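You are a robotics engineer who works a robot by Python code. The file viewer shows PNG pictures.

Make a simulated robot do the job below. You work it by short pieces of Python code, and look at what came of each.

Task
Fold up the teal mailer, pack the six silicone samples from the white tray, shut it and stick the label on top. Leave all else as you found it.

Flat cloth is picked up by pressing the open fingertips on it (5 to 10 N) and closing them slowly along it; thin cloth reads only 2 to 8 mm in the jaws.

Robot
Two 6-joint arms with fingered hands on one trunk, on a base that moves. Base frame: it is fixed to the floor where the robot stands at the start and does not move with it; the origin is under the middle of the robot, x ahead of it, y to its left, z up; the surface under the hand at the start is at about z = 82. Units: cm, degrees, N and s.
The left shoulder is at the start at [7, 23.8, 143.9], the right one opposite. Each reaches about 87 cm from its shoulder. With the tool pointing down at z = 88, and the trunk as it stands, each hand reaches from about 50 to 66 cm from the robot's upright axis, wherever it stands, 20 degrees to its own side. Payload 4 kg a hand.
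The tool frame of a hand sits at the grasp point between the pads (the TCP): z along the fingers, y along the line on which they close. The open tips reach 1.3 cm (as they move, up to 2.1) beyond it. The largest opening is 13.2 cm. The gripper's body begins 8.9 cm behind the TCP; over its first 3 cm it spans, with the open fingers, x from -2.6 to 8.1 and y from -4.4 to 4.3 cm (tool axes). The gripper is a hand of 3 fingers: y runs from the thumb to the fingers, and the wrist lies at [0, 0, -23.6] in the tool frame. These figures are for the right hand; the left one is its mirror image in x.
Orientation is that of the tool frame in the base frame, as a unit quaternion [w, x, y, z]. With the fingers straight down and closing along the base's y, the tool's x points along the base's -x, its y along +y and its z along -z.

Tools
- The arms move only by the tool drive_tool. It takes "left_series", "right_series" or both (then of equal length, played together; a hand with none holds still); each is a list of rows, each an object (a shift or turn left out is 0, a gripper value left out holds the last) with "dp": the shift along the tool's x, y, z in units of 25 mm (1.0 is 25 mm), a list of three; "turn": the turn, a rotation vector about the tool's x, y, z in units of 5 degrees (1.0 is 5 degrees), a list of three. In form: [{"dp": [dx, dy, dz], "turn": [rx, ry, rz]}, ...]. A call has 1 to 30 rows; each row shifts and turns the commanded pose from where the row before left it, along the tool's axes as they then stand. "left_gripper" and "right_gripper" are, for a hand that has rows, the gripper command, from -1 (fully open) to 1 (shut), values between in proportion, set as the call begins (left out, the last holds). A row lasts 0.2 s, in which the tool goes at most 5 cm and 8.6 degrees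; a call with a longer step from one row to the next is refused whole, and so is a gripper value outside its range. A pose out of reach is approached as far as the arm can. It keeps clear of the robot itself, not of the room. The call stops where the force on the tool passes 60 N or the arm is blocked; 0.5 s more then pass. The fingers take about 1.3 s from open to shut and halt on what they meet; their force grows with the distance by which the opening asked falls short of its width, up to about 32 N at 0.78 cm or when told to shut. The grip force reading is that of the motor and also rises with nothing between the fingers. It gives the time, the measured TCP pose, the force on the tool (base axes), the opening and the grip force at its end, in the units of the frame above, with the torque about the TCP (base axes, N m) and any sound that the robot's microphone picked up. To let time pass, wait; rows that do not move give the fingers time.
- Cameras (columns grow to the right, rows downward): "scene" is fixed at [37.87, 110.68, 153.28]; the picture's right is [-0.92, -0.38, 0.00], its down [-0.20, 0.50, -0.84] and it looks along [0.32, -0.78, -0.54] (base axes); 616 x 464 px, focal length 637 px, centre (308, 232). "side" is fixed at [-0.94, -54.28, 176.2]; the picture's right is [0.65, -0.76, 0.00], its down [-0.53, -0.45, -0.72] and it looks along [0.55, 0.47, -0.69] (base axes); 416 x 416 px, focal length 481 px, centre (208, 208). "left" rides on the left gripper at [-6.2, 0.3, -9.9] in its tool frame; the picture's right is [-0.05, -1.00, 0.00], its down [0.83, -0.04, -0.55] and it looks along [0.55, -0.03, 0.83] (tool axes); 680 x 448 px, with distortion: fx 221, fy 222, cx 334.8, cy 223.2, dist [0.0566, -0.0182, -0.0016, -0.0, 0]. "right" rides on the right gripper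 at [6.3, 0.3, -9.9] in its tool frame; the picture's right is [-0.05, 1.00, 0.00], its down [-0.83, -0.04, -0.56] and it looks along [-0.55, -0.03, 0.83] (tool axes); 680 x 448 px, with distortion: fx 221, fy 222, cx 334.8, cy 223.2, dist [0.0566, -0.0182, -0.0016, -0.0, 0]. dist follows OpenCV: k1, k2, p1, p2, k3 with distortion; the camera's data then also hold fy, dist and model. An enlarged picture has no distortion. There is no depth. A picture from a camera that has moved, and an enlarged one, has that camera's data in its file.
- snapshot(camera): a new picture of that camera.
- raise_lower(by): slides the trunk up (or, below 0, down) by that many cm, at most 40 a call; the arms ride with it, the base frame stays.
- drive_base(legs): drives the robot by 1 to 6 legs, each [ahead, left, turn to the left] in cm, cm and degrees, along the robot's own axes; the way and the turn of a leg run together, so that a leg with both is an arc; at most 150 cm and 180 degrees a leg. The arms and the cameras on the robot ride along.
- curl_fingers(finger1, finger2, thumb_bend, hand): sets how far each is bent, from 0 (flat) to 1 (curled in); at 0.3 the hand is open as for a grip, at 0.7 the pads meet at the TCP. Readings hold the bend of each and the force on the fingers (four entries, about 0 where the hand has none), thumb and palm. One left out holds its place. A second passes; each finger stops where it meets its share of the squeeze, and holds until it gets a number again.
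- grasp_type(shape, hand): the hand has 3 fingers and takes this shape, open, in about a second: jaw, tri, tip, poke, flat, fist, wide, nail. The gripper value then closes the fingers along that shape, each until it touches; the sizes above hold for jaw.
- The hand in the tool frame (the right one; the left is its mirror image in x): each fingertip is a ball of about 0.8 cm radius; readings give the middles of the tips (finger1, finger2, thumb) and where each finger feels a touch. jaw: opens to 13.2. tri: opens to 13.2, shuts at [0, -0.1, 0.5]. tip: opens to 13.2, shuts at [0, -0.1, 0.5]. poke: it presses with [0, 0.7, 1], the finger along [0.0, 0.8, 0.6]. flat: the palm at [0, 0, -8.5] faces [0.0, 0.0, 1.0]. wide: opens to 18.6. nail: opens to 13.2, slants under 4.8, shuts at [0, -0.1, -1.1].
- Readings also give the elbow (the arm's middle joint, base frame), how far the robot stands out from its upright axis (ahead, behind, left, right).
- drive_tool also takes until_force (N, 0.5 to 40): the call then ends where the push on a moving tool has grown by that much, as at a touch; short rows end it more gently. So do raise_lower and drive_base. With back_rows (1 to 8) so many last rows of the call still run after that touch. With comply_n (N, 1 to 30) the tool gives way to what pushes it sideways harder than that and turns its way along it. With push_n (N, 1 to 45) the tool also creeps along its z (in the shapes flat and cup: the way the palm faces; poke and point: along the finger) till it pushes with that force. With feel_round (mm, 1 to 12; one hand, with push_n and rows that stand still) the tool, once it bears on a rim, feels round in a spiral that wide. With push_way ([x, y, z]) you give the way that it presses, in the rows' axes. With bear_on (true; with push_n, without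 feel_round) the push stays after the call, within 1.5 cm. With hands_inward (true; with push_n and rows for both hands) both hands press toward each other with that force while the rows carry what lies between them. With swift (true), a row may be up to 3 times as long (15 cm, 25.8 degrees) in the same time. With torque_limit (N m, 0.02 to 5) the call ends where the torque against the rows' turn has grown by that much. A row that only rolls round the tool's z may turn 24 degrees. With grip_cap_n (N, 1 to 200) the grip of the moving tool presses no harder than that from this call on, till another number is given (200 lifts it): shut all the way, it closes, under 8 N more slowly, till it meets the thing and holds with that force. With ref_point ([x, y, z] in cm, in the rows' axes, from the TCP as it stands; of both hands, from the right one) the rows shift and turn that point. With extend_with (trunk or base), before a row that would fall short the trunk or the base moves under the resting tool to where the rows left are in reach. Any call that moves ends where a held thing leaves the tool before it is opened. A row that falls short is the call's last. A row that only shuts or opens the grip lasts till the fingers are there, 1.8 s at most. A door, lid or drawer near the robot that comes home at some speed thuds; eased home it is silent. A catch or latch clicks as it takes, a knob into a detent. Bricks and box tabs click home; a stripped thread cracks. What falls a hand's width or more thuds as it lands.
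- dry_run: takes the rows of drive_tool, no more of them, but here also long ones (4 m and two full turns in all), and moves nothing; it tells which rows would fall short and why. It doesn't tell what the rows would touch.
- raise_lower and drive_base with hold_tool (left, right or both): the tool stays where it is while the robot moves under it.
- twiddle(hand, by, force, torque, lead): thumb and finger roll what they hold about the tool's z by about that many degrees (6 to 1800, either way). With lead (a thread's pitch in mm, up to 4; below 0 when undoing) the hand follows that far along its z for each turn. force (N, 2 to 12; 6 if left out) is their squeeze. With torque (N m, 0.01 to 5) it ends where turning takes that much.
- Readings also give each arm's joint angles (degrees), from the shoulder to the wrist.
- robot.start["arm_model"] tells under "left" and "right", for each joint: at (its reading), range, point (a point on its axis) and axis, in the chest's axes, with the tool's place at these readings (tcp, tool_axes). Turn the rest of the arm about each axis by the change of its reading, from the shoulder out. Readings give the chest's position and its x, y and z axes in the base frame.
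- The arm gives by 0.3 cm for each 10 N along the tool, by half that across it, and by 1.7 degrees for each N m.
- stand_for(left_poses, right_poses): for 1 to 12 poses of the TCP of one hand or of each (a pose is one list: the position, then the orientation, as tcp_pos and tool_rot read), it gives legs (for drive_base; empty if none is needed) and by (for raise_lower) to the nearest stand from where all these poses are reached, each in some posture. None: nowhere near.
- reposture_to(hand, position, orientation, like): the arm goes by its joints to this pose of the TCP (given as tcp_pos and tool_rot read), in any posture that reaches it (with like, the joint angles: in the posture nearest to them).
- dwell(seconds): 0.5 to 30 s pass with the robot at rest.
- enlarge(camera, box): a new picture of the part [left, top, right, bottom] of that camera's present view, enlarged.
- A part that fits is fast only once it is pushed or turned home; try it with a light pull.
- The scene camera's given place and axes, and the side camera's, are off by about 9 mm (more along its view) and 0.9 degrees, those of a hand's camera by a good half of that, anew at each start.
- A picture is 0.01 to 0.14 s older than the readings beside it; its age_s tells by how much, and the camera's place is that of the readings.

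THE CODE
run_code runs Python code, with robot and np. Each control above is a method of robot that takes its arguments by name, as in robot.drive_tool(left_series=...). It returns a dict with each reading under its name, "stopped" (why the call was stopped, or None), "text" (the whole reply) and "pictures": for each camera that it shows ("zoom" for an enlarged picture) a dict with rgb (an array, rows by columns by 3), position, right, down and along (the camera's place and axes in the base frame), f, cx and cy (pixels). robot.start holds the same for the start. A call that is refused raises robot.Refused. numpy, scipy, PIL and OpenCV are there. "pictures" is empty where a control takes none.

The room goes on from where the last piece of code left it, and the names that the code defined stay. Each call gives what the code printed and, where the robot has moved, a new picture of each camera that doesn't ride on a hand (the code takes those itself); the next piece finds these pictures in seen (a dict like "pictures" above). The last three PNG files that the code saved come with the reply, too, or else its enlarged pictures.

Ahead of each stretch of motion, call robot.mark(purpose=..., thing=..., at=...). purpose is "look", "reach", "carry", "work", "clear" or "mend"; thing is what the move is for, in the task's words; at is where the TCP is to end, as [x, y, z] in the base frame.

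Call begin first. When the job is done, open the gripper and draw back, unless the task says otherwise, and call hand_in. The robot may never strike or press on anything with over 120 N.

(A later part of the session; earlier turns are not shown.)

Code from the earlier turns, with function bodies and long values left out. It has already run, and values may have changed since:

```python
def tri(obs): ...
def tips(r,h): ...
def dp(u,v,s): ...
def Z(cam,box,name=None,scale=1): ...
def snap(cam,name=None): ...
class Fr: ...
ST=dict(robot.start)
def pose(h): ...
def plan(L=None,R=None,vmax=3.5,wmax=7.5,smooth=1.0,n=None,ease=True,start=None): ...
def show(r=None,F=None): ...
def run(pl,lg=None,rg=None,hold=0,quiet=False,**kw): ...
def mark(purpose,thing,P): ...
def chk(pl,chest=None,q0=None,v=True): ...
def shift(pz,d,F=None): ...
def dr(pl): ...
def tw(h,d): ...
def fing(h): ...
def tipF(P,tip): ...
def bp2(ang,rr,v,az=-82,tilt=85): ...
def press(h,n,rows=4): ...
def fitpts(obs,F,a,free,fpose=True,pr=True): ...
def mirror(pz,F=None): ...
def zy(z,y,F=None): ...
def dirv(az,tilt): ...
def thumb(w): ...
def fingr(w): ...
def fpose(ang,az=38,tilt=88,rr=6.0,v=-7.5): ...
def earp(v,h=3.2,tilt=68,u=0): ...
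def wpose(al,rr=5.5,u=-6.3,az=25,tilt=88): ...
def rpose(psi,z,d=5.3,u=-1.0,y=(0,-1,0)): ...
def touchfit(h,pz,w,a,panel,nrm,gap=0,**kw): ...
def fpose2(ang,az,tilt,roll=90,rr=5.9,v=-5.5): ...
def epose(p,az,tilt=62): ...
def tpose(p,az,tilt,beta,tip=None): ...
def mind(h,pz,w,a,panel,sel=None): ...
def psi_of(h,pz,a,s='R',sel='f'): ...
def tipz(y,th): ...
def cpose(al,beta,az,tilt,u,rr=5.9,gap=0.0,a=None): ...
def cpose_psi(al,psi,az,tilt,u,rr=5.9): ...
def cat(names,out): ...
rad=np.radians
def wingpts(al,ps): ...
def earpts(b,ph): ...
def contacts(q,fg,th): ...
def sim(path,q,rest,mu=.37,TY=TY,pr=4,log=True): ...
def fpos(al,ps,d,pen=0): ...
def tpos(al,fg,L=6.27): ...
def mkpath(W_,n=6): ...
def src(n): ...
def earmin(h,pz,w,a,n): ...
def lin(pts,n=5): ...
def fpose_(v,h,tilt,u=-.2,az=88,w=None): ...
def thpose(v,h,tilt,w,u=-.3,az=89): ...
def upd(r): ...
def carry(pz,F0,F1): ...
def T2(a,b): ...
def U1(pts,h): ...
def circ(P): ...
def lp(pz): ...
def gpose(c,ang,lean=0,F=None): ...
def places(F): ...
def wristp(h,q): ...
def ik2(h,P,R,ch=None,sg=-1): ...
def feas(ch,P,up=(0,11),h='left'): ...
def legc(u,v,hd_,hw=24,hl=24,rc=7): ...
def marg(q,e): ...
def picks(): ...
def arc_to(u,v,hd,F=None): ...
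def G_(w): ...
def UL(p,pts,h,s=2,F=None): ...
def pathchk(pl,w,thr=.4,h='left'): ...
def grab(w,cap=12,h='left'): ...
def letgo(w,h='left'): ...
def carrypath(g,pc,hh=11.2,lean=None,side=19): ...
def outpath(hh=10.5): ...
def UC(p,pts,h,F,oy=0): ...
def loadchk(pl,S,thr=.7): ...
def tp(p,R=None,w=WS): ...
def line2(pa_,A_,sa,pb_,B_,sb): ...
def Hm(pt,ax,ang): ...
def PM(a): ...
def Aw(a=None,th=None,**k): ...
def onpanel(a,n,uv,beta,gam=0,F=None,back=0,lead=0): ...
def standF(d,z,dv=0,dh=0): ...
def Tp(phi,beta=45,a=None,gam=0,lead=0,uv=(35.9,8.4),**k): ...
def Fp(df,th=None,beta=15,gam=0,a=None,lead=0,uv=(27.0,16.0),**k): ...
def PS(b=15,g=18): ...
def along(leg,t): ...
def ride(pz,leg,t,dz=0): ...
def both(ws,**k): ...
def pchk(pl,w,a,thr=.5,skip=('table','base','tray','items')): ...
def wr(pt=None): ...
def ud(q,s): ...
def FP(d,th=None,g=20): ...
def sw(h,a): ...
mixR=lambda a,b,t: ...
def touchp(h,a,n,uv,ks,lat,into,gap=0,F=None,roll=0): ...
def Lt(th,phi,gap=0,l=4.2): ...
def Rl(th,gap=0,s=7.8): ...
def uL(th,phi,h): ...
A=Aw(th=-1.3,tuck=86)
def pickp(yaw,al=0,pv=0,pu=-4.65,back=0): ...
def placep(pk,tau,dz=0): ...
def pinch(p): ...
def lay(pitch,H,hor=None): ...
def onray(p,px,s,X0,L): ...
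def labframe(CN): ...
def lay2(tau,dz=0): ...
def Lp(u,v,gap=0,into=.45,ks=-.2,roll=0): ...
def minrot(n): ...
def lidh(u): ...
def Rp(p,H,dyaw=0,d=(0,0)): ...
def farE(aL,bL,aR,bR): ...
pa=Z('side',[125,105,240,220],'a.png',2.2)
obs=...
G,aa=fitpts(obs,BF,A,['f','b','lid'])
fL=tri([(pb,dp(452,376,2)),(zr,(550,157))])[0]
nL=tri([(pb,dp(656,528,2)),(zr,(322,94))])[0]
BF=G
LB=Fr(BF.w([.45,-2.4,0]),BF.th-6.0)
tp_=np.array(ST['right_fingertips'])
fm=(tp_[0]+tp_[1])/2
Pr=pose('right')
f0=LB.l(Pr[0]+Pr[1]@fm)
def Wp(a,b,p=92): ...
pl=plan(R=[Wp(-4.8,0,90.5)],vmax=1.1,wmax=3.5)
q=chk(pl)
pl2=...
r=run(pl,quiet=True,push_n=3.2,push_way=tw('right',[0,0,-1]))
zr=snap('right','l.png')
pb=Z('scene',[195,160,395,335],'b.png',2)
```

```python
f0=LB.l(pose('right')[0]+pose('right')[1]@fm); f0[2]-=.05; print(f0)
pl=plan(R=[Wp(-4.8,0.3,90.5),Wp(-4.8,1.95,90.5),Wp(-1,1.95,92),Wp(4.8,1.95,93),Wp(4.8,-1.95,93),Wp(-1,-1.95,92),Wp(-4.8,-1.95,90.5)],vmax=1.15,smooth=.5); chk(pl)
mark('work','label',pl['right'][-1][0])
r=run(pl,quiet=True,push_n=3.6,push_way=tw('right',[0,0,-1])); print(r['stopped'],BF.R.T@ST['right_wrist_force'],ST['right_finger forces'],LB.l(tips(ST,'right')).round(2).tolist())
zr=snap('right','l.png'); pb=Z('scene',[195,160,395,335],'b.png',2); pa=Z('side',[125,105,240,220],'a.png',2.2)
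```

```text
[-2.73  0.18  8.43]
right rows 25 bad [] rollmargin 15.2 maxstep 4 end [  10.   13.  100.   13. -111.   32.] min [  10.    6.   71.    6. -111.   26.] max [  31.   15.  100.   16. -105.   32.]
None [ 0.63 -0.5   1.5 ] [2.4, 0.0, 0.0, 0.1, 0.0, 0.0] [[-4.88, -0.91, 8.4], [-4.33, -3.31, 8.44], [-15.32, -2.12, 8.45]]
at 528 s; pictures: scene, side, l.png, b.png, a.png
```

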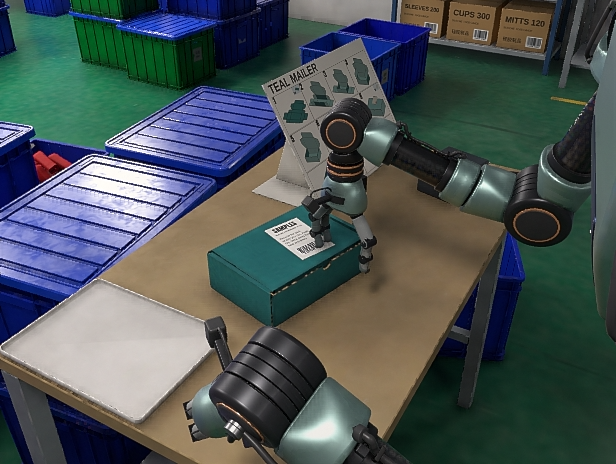

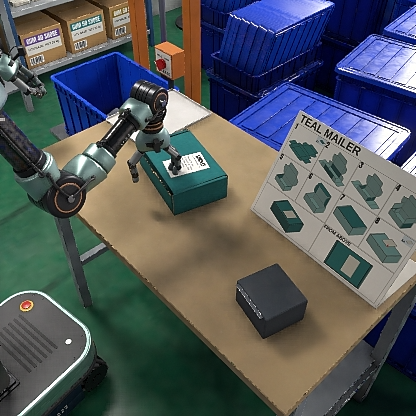

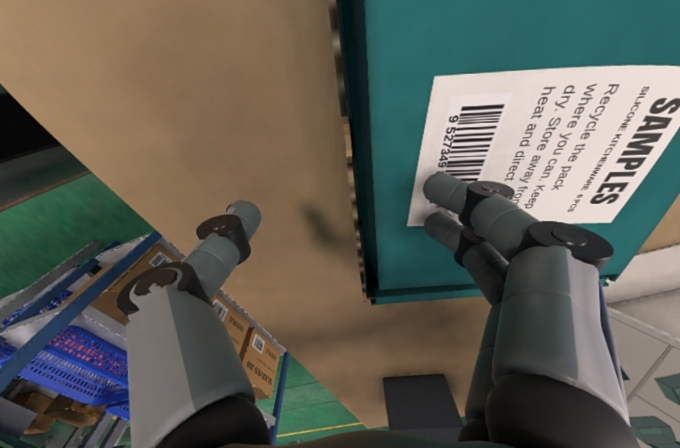

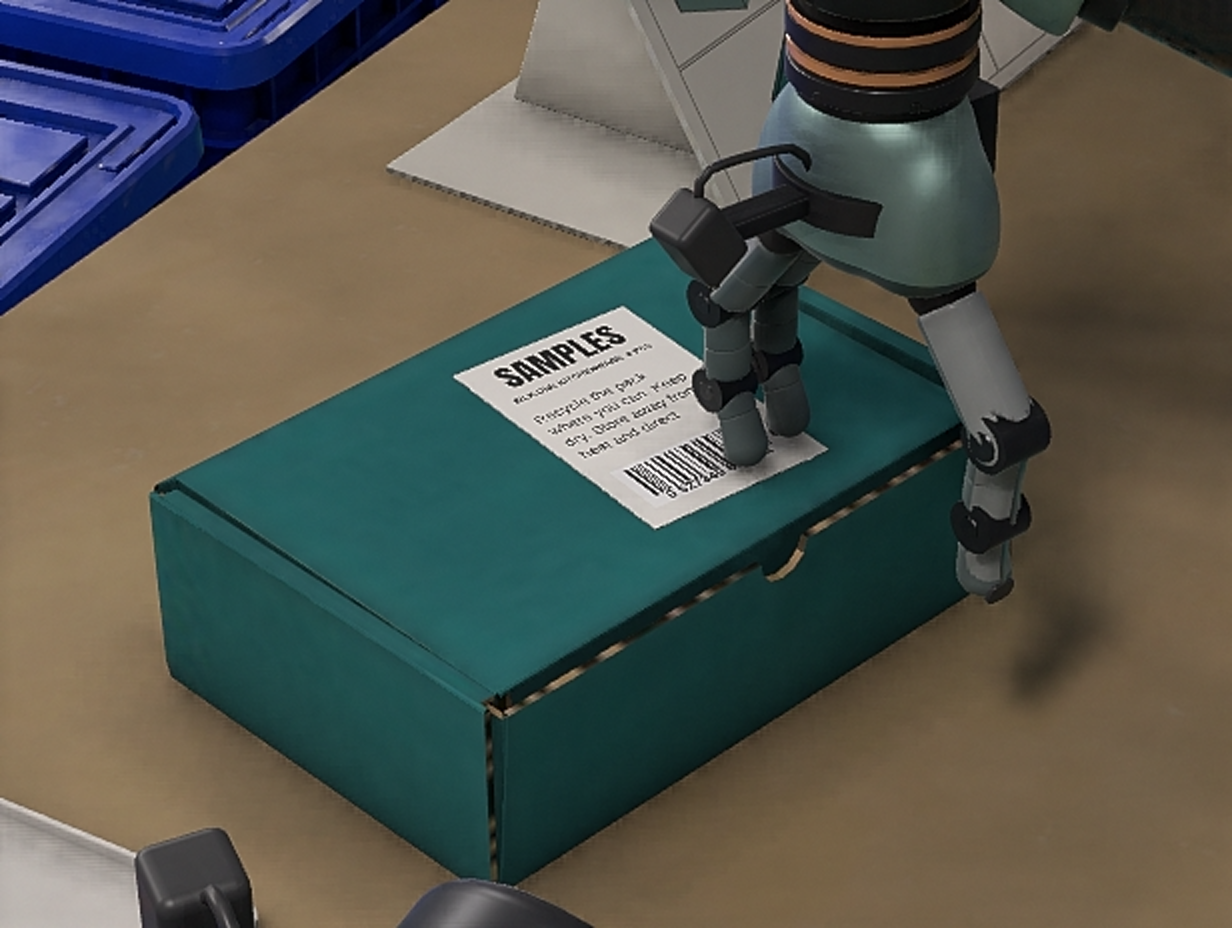

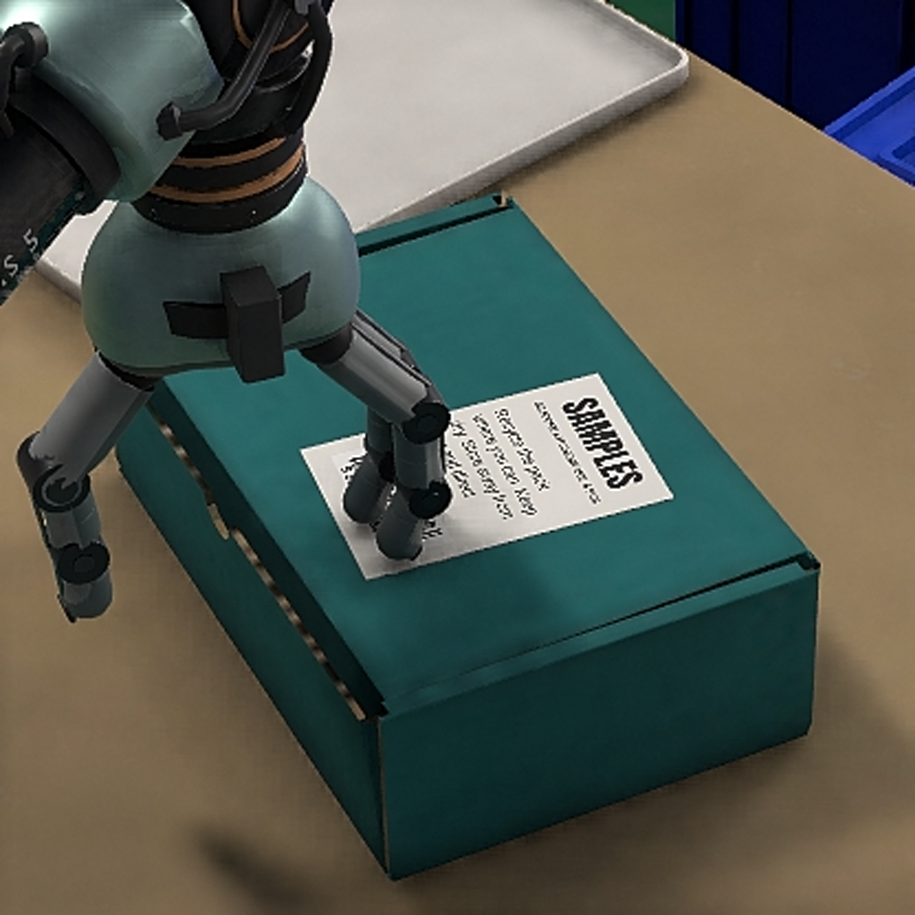

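```python
mark('work','label',Wp(4,-.7,92)[0])
r=upd(robot.curl_fingers(hand='right',thumb_bend=.24))
r=upd(robot.drive_tool(right_series=[{'dp':[0,0,0]}]*5,push_n=7,push_way=tw('right',[0,0,-1]))); print(r['stopped'],BF.R.T@ST['right_wrist_force'],ST['right_finger forces'],LB.l(tips(ST,'right')).round(2).tolist()); fing('right')
pb=Z('scene',[195,160,395,335],'b.png',2)
```

```text
None [0.74 0.3  5.8 ] [3.9, 2.0, 0.1, 0.0, 0.0, 0.1] [[-4.89, -0.72, 8.35], [-4.41, -3.19, 8.3], [-15.43, -2.02, 8.1]]
right bend [0.46, 0.43, 0.45] tips [[1.27, 4.8, 0.29], [-1.21, 5.27, 0.34], [0.02, -5.75, 0.54]] touch [[1.22, 4.87, 1.23], [-0.97, 5.41, 1.21], None] T [-0.01 -0.25 -0.03]
at 530 s; pictures: scene, side, b.png
```

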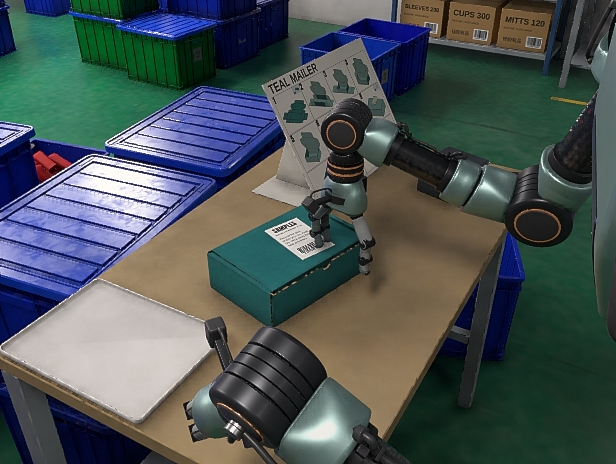

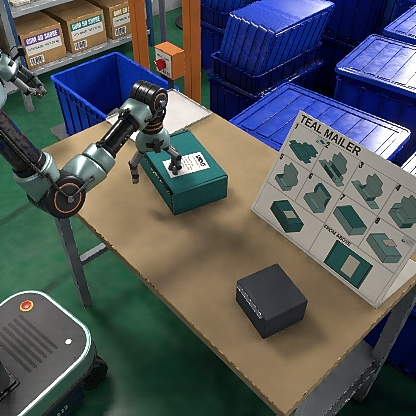

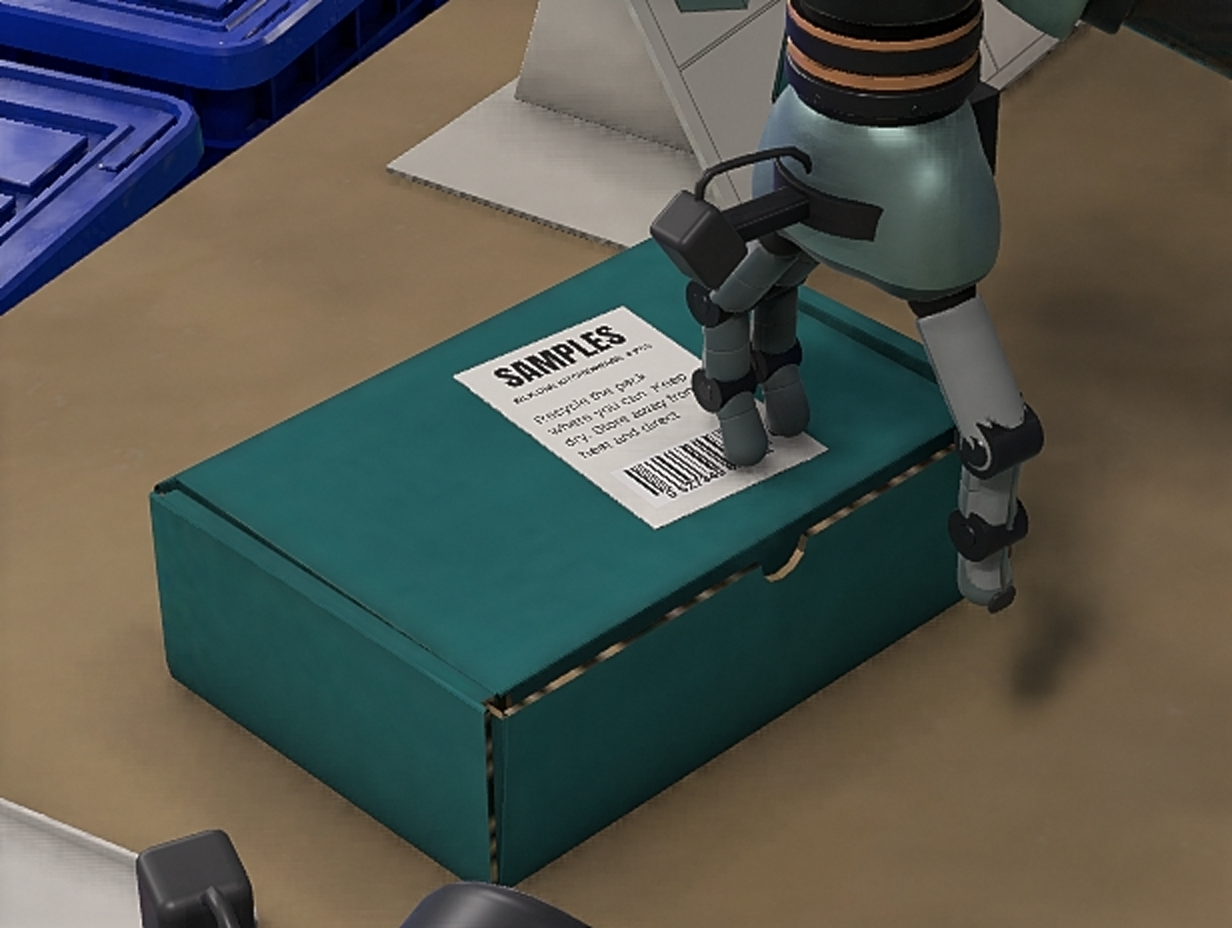

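```python
r=upd(robot.dwell(seconds=.5)); fing('right'); print(ST['right_mean force'])
tp_=np.array(ST['right_fingertips']); fm=(tp_[0]+tp_[1])/2; Pr=pose('right'); f0=LB.l(Pr[0]+Pr[1]@fm); print(f0,ST['right_joint angles'])
pl=plan(R=[Wp(-.5,-2.0,94),Wp(4.8,-2.0,95),Wp(4.8,2.0,95),Wp(-.5,2.0,94),Wp(-4.8,2.0,91.5),Wp(-4.8,.7,91.5),Wp(-.5,0,94),Wp(3.5,-.7,95)],vmax=1.25,smooth=.5); chk(pl); dr(pl)
print('thumb',[BF.l(p[0]+p[1]@tp_[2]).round(1).tolist() for p in pl['right'][::2]])
```

```text
right bend [0.46, 0.43, 0.45] tips [[1.27, 4.8, 0.29], [-1.21, 5.27, 0.34], [0.02, -5.75, 0.54]] touch [[1.22, 4.89, 1.19], [-1.0, 5.43, 1.12], None] T [ 0.01 -0.29 -0.01]
[0.09, 0.07, 5.77]
[-4.65 -1.96  8.33] [9.7, 13.4, 0.0, 101.3, 14.1, -110.6, 32.3]
right rows 28 bad [] rollmargin 15.8 maxstep 4 end [  28.   14.   75.   15. -108.   27.] min [  11.    6.   69.    7. -112.   26.] max [  32.   16.   99.   17. -106.   32.]
dry {}
thumb [[-14.5, -2.9, 8.2], [-12.1, -3.1, 8.7], [-9.7, -3.4, 9.1], [-7.2, -3.6, 9.2], [-5.6, -2.9, 9.3], [-5.3, -0.5, 9.3], [-7.0, 0.4, 9.2], [-9.5, 0.6, 9.0], [-11.9, 0.9, 8.8], [-14.3, 1.2, 8.4], [-14.4, -0.2, 8.5], [-12.0, -0.9, 8.8], [-9.7, -1.5, 9.1], [-7.3, -2.2, 9.2]]
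at 533 s; pictures: scene, side
```

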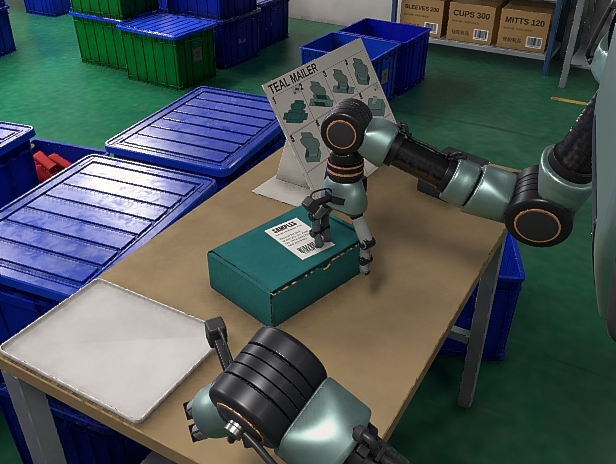

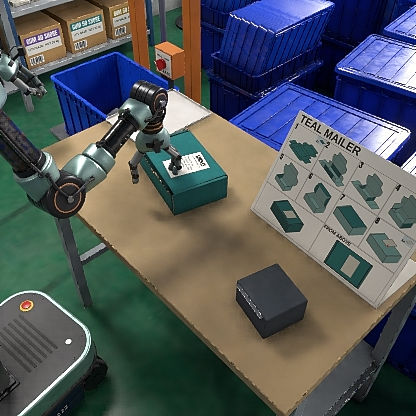

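```python
mark('work','label',pl['right'][-1][0])
r=run(pl,quiet=True,push_n=6.2,push_way=tw('right',[0,0,-1])); print(r['stopped'],BF.R.T@ST['right_wrist_force'],ST['right_finger forces'],LB.l(tips(ST,'right')).round(2).tolist())
zr=snap('right','l.png'); pb=Z('scene',[195,160,395,335],'b.png',2); pa=Z('side',[125,105,240,220],'a.png',2.2)
```

```text
!! new key stopped in row 21 (right hand) the held thing left the tool; the commanded pose is now the measured one
stopped in row 21 (right hand): the held thing left the tool; the commanded pose is now the measured one [ 0.5  -0.98  1.4 ] [0.9, 0.0, 0.0, 0.0, 0.0, 0.1] [[-4.62, 2.81, 8.47], [-4.13, 0.48, 8.55], [-15.98, 1.75, 8.6]]
at 538 s; pictures: scene, side, l.png, b.png, a.png
```

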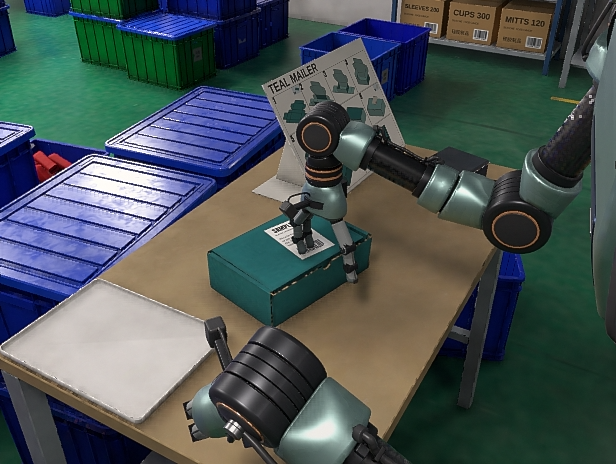

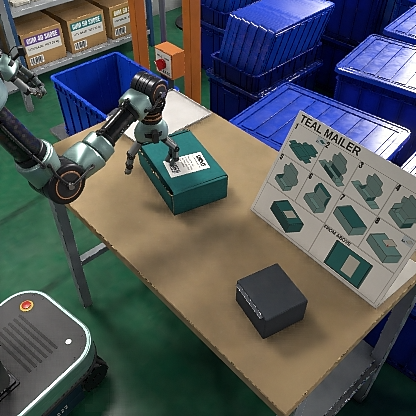

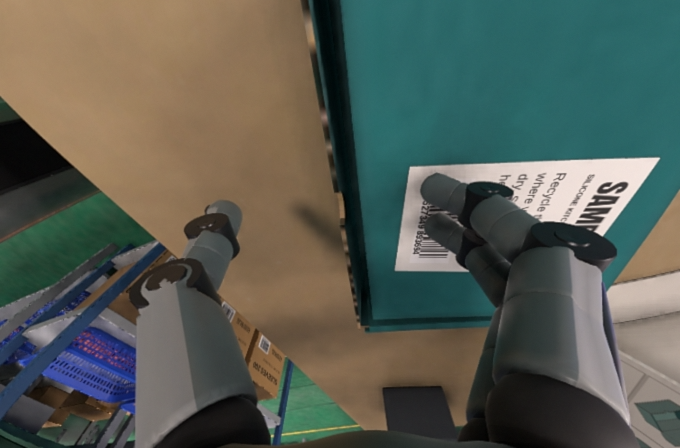

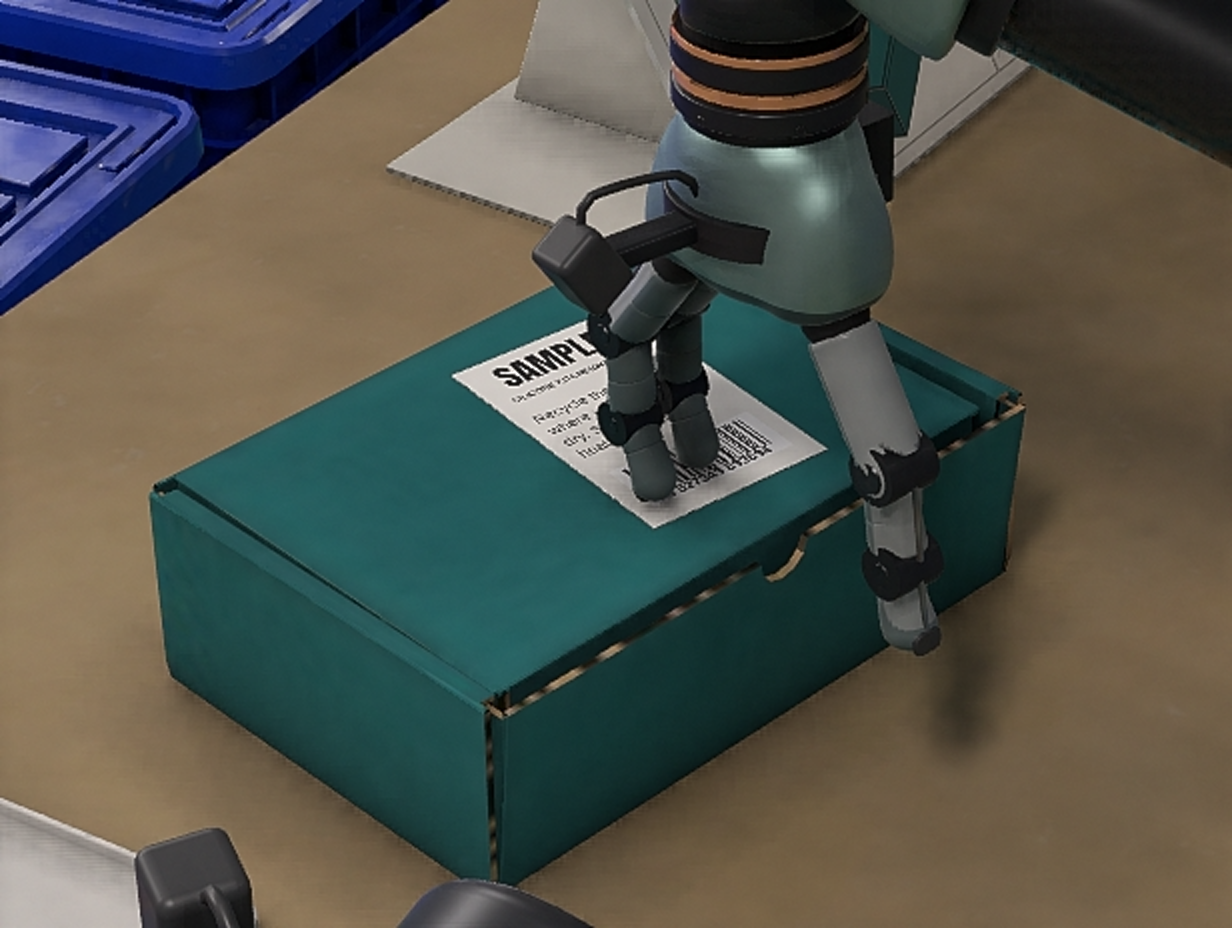

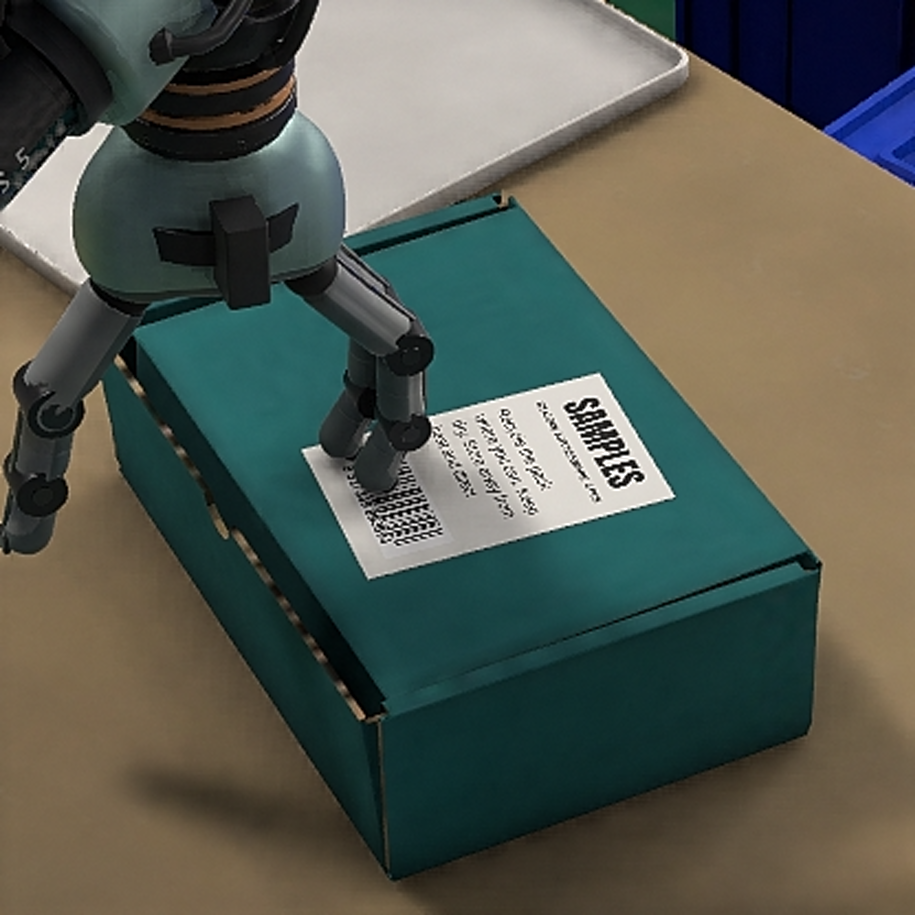

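```python
import inspect
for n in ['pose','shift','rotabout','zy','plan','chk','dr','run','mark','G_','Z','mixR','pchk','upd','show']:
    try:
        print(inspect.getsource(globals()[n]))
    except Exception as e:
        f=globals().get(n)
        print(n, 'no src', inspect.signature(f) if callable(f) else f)
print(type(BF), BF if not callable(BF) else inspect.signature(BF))
print(pose('right')); print(pose('left'))
```

```text
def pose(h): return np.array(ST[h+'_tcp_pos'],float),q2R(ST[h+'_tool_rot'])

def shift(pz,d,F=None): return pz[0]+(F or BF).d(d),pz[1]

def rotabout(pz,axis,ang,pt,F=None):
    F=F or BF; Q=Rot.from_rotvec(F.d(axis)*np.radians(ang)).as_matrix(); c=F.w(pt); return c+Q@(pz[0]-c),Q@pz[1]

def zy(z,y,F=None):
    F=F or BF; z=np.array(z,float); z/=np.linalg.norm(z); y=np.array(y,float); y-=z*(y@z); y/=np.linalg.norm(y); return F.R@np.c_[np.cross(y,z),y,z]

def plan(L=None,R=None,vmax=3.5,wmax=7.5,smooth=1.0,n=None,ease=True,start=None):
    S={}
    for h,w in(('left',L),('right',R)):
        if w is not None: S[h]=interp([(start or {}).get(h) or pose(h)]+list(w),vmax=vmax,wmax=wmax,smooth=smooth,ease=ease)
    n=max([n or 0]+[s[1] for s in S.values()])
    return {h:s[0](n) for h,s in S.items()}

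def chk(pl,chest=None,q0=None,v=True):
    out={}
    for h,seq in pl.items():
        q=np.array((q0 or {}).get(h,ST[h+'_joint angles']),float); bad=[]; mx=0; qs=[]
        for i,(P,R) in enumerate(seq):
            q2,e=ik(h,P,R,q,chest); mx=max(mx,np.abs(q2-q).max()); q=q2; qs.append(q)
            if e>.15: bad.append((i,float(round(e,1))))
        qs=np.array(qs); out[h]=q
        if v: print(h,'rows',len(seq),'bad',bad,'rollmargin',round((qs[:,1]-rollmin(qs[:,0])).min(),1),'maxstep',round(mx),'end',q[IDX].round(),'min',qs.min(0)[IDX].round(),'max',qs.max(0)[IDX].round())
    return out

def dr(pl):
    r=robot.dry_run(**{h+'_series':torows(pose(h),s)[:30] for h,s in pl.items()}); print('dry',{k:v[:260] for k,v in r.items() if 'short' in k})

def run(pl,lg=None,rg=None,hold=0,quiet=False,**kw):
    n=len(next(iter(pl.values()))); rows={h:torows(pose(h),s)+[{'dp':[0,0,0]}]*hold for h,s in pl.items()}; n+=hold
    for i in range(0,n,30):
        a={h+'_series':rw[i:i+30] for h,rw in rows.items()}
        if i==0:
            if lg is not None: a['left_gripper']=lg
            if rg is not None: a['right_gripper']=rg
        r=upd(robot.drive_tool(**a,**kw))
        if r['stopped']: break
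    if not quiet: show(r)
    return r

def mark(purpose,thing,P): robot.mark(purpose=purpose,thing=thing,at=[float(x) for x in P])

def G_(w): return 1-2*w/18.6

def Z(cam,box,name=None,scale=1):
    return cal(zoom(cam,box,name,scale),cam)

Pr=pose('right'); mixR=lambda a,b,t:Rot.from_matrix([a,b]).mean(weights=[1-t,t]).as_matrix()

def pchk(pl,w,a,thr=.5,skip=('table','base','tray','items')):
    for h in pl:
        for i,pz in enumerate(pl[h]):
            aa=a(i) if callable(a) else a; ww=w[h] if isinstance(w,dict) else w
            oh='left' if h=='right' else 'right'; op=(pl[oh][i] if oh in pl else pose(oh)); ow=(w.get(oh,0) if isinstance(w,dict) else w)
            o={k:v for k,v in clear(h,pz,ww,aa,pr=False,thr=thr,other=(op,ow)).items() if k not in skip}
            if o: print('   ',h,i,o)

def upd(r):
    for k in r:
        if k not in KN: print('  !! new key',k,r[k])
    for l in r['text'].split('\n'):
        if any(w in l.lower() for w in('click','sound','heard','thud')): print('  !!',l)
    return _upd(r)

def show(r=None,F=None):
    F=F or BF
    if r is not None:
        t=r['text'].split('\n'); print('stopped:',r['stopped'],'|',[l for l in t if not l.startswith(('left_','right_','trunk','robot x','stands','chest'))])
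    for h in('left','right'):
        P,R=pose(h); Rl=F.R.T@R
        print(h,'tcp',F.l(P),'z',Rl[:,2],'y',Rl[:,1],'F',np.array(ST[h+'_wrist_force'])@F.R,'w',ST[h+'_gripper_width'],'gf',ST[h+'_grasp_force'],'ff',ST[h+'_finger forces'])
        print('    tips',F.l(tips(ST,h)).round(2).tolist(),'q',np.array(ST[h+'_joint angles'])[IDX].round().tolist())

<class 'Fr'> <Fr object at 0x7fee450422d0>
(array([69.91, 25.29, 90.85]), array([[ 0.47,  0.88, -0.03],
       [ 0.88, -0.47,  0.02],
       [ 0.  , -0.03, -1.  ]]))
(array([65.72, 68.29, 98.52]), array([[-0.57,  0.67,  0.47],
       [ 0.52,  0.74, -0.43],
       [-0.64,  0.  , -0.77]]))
at 538 s; pictures: none, as the robot has not moved
```

```python
show()
Pr=pose('right'); Pl=pose('left')
print(BF.l(Pr[0]), BF.R.T@Pr[1], A)
print(ST['right_joint angles'], ST.get('right_finger bends'), [k for k in ST if k.startswith('right')])
print(BF.R, BF.w([0,0,0]))
```

```text
left tcp [-28.48  38.59  16.52] z [ 0.6  -0.22 -0.77] y [0.35 0.94 0.  ] F [ 0.37 -0.39  1.2 ] w 0.03 gf 32.6 ff [0.1, 0.1, 0.0, 0.0, 0.1, 0.1]
    tips [[-27.45, 38.21, 17.04], [-29.22, 38.93, 15.49], [-28.25, 38.71, 16.47]] q [-8.0, 9.0, 128.0, 33.0, -86.0, 57.0]
right tcp [-8.57  0.25  8.85] z [-0.03  0.01 -1.  ] y [ 0.99 -0.11 -0.03] F [ 0.5  -0.98  1.4 ] w 9.88 gf 0.7 ff [0.9, 0.0, 0.0, 0.0, 0.0, 0.1]
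    tips [[-3.85, 0.88, 8.47], [-3.61, -1.49, 8.55], [-15.26, 1.01, 8.6]] q [15.0, 7.0, 96.0, 8.0, -112.0, 31.0]
[-8.57  0.25  8.85] [[ 0.11  0.99 -0.03]
 [ 0.99 -0.11  0.01]
 [ 0.   -0.03 -1.  ]] {'b': 88, 'lid': 93.7, 'dfL': 88, 'f': 85.2, 'feR': 90, 'beR': 90, 'wR': 90, 'rR': 90, 'iR': 90, 'feL': 90, 'beL': 90, 'wL': 90, 'rL': 85, 'iL': 95, 'tuck': 86, 'dfR': 88}
[14.9, 7.0, 0.0, 95.8, 8.4, -112.2, 31.2] None ['right_tcp_pos', 'right_tool_rot', 'right_wrist_force', 'right_torque', 'right_gripper_width', 'right_grasp_force', 'right_shape', 'right_bend', 'right_finger forces', 'right_fingertips', 'right_joint angles', 'right_elbow', "right joints allow a turn about the tool's z of", 'right_mean force', 'right_still pressing with', 'right_touch']
[[ 0.93  0.37  0.  ]
 [-0.37  0.93 -0.  ]
 [-0.    0.    1.  ]] [77.77 21.86 82.  ]
at 538 s; pictures: none, as the robot has not moved
```

```python
p1=shift(Pr,[0,0,2.0])
Rend=zy([np.sin(np.radians(28)),0.0,-np.cos(np.radians(28))],[1,-0.11,0.5])
p2=(BF.w([-11.5,-1.0,15.5]),mixR(Pr[1],Rend,0.45))
p3=(BF.w([-19.5,-5.0,22.0]),Rend)
pl=plan(R=[p1,p2,p3],vmax=2.5,wmax=6)
chk(pl); dr(pl); pchk(pl,{'right':12,'left':0},A)
for P,R in pl['right']: print(BF.l(P).round(1), (BF.R.T@R)[:,2].round(2))
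```

```text
right rows 9 bad [(1, 0.3), (2, 0.3), (7, 2.8), (8, 4.7)] rollmargin 3.0 maxstep 9 end [ -15.   -6.  144.  -17. -108.   17.] min [ -15.   -6.   97.  -17. -115.   17.] max [  15.    7.  144.    8. -108.   32.]
dry {'right hand would fall short': 'row 8, 9 (row 8: joint 3 at its end (1 is at the shoulder); short by 1.8 cm and 2.0 degrees; the last pose is in reach with the trunk moved by 10.0 cm; with extend_with the robot looks for a place from which the rows are in reach)'}
[-8.6  0.2 10. ] [-0.03  0.01 -1.  ]
[-9.4 -0.1 12.1] [ 0.03  0.   -1.  ]
[-10.6  -0.6  14.1] [ 0.13  0.   -0.99]
[-12.   -1.3  15.8] [ 0.21  0.   -0.98]
[-13.7  -2.1  17.3] [ 0.28  0.   -0.96]
[-15.4  -2.9  18.7] [ 0.33  0.   -0.94]
[-17.1  -3.8  20.1] [ 0.39  0.   -0.92]
[-18.8  -4.7  21.4] [ 0.45  0.   -0.89]
[-19.5  -5.   22. ] [ 0.47 -0.   -0.88]
at 541 s; pictures: scene, side
```

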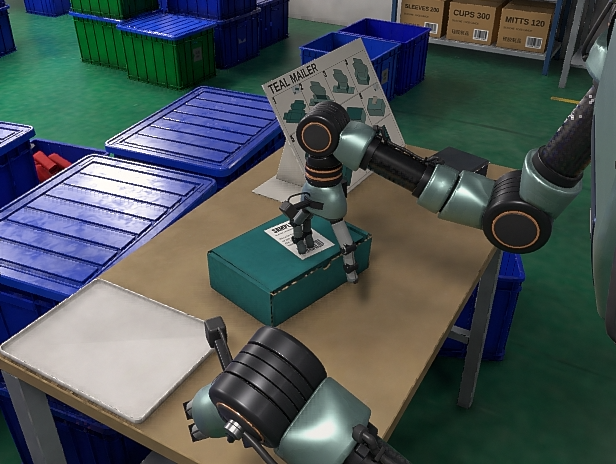

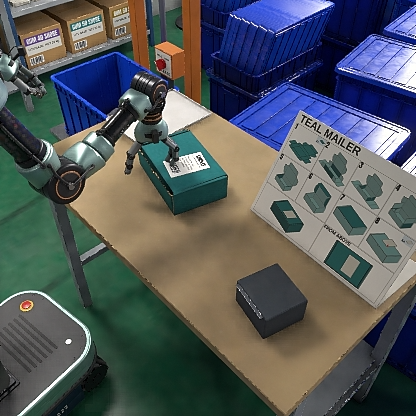

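```python
for end,pit,yaw in [([-14,-12,18],22,-0.15),([-15,-15,18],25,-0.2),([-13,-18,19],25,-0.2),([-16,-10,16],20,-0.15)]:
    Rend=zy([np.sin(np.radians(pit)),0.0,-np.cos(np.radians(pit))],[1,yaw,0.4])
    p1=(shift(Pr,[0,0,2.0])[0],mixR(Pr[1],Rend,0.12))
    p2=(BF.w([-10.3,-2.5,14.5]),mixR(Pr[1],Rend,0.5))
    p3=(BF.w(end),Rend)
    pl=plan(R=[p1,p2,p3],vmax=2.5,wmax=6)
    print(end,pit); chk(pl); dr(pl); pchk(pl,{'right':12,'left':0},A)
```

```text
[-14, -12, 18] 22
right rows 9 bad [] rollmargin 16.3 maxstep 13 end [-18.  55. 137.  33. -90.  68.] min [ -18.    7.   98.    7. -114.   31.] max [ 15.  55. 137.  33. -90.  68.]
dry {}
[-15, -15, 18] 25
right rows 10 bad [(9, 1.9)] rollmargin 16.3 maxstep 37 end [-39.  98. 140.  35. -61. 107.] min [ -39.    7.   98.    6. -113.   32.] max [ 14.  98. 140.  36. -61. 107.]
dry {'right hand would fall short': "row 9, 10 (row 9: the arm can't take that pose from this posture; short by 0.6 cm and 1.0 degrees; the last pose is in reach with the trunk moved by 5.0 cm; with extend_with the robot looks for a place from which the rows are in reach)"}
[-13, -18, 19] 25
right rows 11 bad [(8, 0.2), (9, 3.8), (10, 5.1)] rollmargin 16.3 maxstep 35 end [-31.  86. 137.  44. -68.  89.] min [ -31.    7.   98.    6. -113.   32.] max [ 14.  90. 137.  44. -64.  93.]
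dry {'right hand would fall short': "row 9, 10, 11 (row 9: the arm can't take that pose from this posture; short by 0.6 cm and 1.0 degrees; the last pose is in reach with the trunk moved by 10.0 cm; with extend_with the robot looks for a place from which the rows are in reach)"}
[-16, -10, 16] 20
right rows 8 bad [] rollmargin 16.3 maxstep 9 end [-17.  37. 137.  22. -99.  56.] min [ -17.    7.   98.    7. -114.   31.] max [ 15.  37. 137.  22. -99.  56.]
dry {}
at 543 s; pictures: scene, side
```

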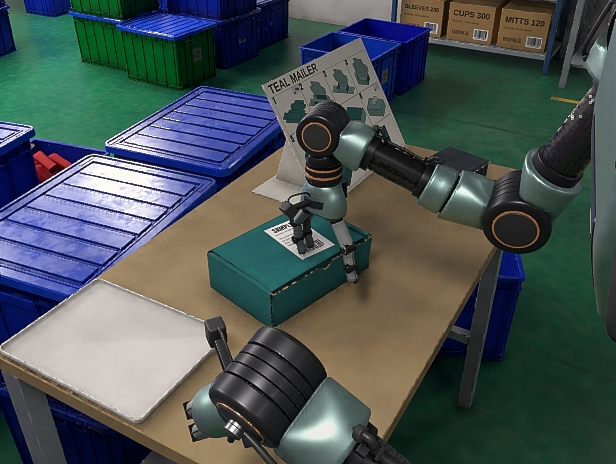

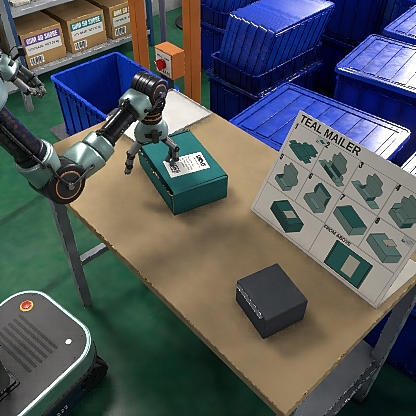

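```python
pit=20
Rend=zy([np.sin(np.radians(pit)),0.0,-np.cos(np.radians(pit))],[1,-0.15,0.4])
p1=(shift(Pr,[0,0,2.0])[0],mixR(Pr[1],Rend,0.12))
p2=(BF.w([-10.5,-2.5,14.3]),mixR(Pr[1],Rend,0.5))
p3=(BF.w([-16,-10,17.5]),Rend)
pl=plan(R=[p1,p2,p3],L=[shift(Pl,[-1,0,2.0])],vmax=2.5,wmax=6)
chk(pl); dr(pl); pchk(pl,{'right':18,'left':18},A)
```

```text
left rows 8 bad [] rollmargin 19.2 maxstep 1 end [ -8.  12. 130.  36. -87.  61.] min [ -8.  10. 127.  34. -87.  57.] max [ -8.  12. 130.  36. -86.  61.]
right rows 8 bad [] rollmargin 16.3 maxstep 10 end [ -16.   40.  139.   25. -100.   58.] min [ -16.    7.   98.    7. -114.   31.] max [  15.   40.  139.   25. -100.   58.]
dry {}
at 545 s; pictures: scene, side
```

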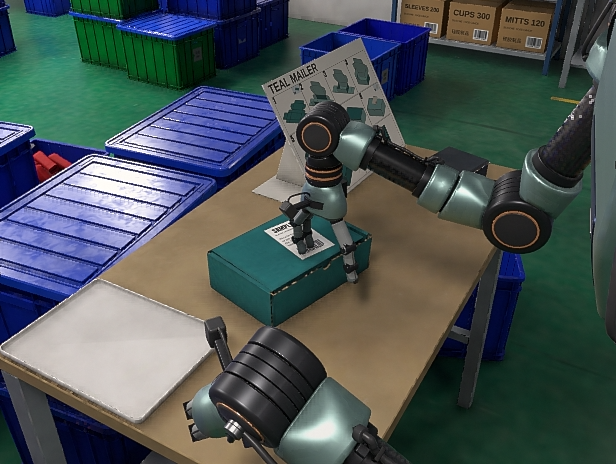

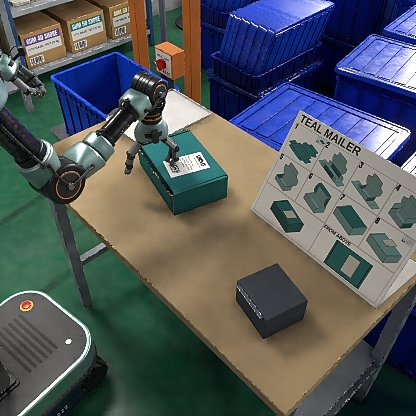

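```python
mark('clear','label',p3[0])
r=run(pl,lg=-1,rg=-1)
Z('scene',[195,160,395,335],'fin_scene.png',1)
Z('side',[125,105,240,220],'fin_side.png',1)
```

```text
stopped: None | ['time: 547.3', "left joints allow a turn about the tool's z of: [230.0, -110.0]", "right joints allow a turn about the tool's z of: [110.0, -230.0]"]
left tcp [-29.52  38.44  18.6 ] z [ 0.6  -0.22 -0.77] y [0.35 0.94 0.  ] F [ 0.21 -0.78  0.  ] w 18.56 gf 0.0 ff [0.0, 0.0, 0.1, 0.0, 0.1, 0.0]
    tips [[-25.87, 48.01, 20.36], [-27.6, 48.61, 18.86], [-34.07, 29.24, 19.82]] q [-8.0, 12.0, 131.0, 35.0, -88.0, 61.0]
right tcp [-15.71 -10.22  17.37] z [ 0.34 -0.   -0.94] y [ 0.93 -0.14  0.34] F [ 0.43 -0.26  0.3 ] w 18.53 gf 0.0 ff [0.0, 0.1, 0.1, 0.0, 0.0, 0.0]
    tips [[-6.58, -10.56, 21.91], [-6.79, -12.82, 21.91], [-25.73, -8.77, 15.43]] q [-16.0, 42.0, 139.0, 26.0, -99.0, 60.0]
at 547 s; pictures: scene, side, fin_scene.png, fin_side.png
```

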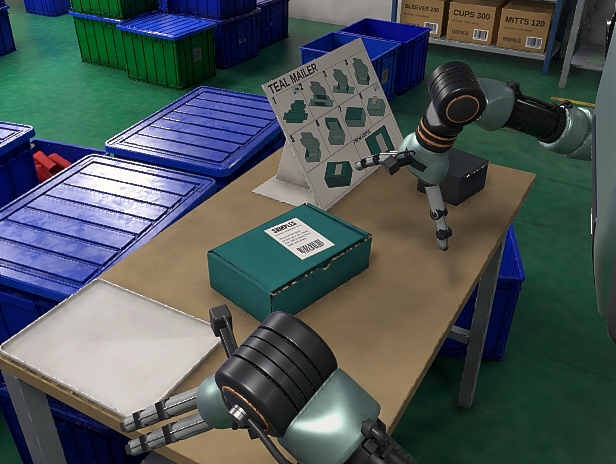

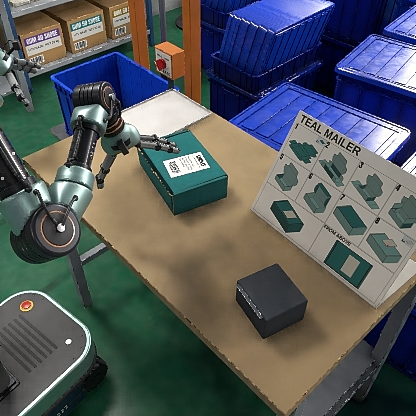

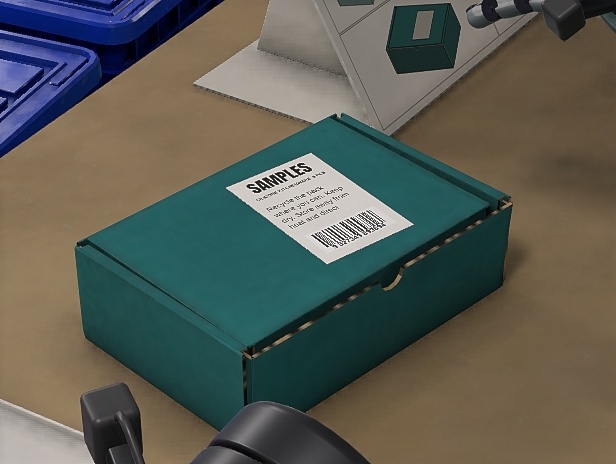

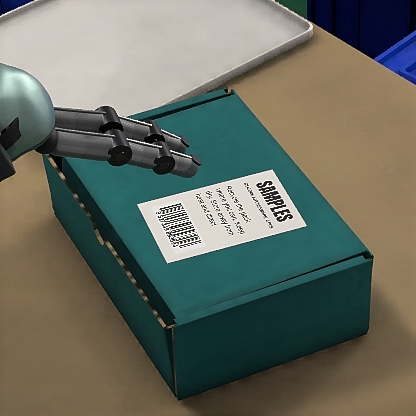

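```python
from PIL import Image
a=robot.enlarge(camera='scene',box=[195,160,395,335])['pictures']['zoom']['rgb']
r=upd(robot.dwell(seconds=5))
b=robot.enlarge(camera='scene',box=[195,160,395,335])['pictures']['zoom']['rgb']
print('change',np.abs(a.astype(int)-b).mean(), (np.abs(a.astype(int)-b).max(2)>40).sum())
sc=robot.snapshot(camera='scene')['pictures']['scene']['rgb']; sd=robot.snapshot(camera='side')['pictures']['side']['rgb']
s0=robot.start['pictures']
Image.fromarray(np.hstack([s0['scene']['rgb'],sc])).save('cmp_scene.png')
Image.fromarray(np.hstack([s0['side']['rgb'],sd])).resize((1248,624)).save('cmp_side.png')
Image.fromarray(robot.snapshot(camera='right')['pictures']['right']['rgb']).save('rcam.png')
```

```text
change 1.7078178646066577 61
at 552 s; pictures: scene, side, cmp_scene.png, cmp_side.png, rcam.png
```

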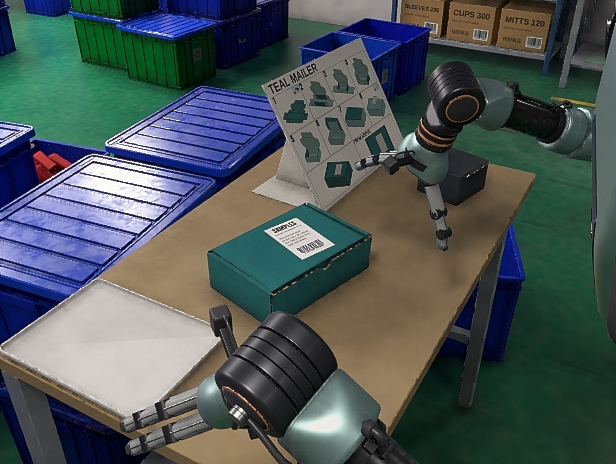

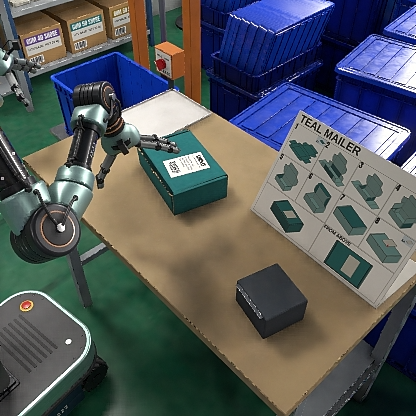

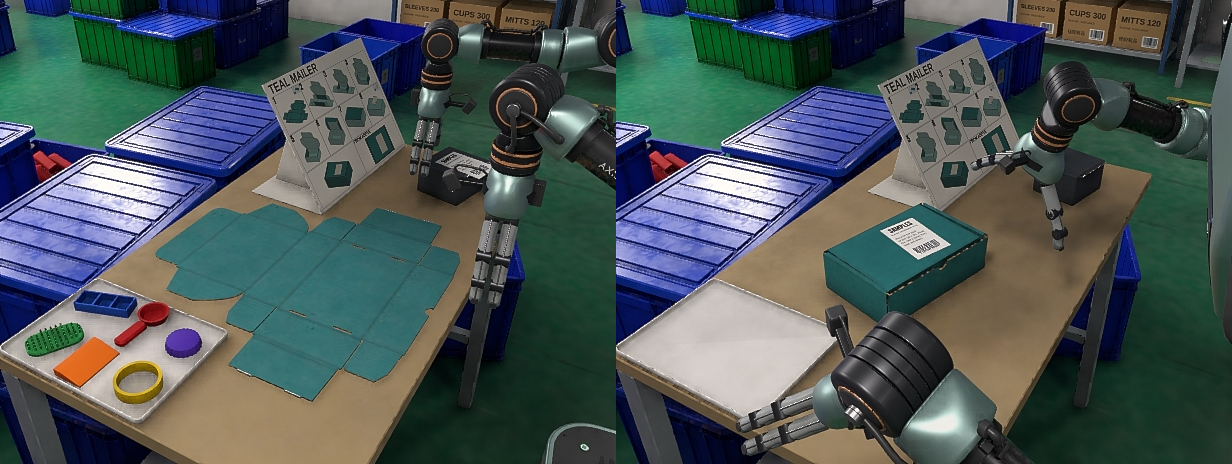

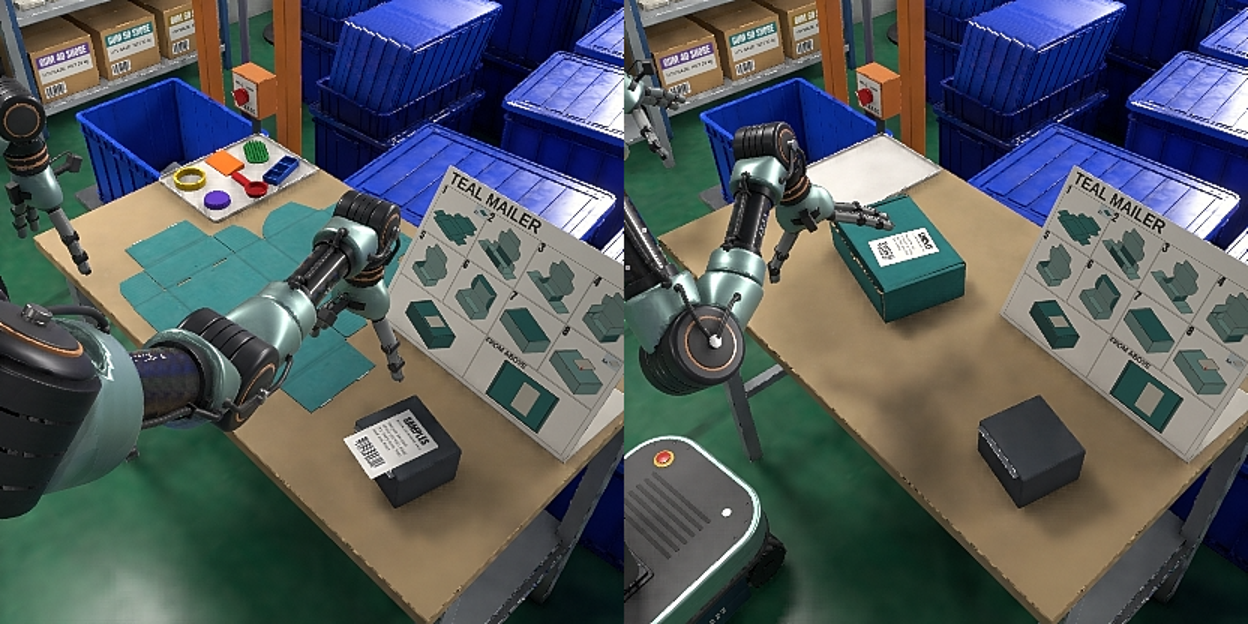

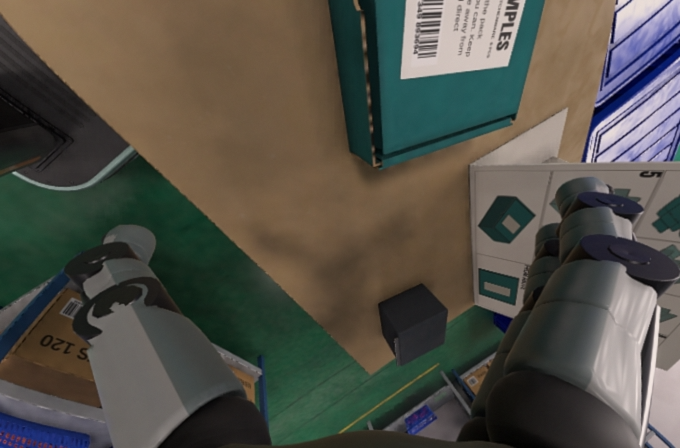

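Request:
hand_in()

```text
Handed in.
```

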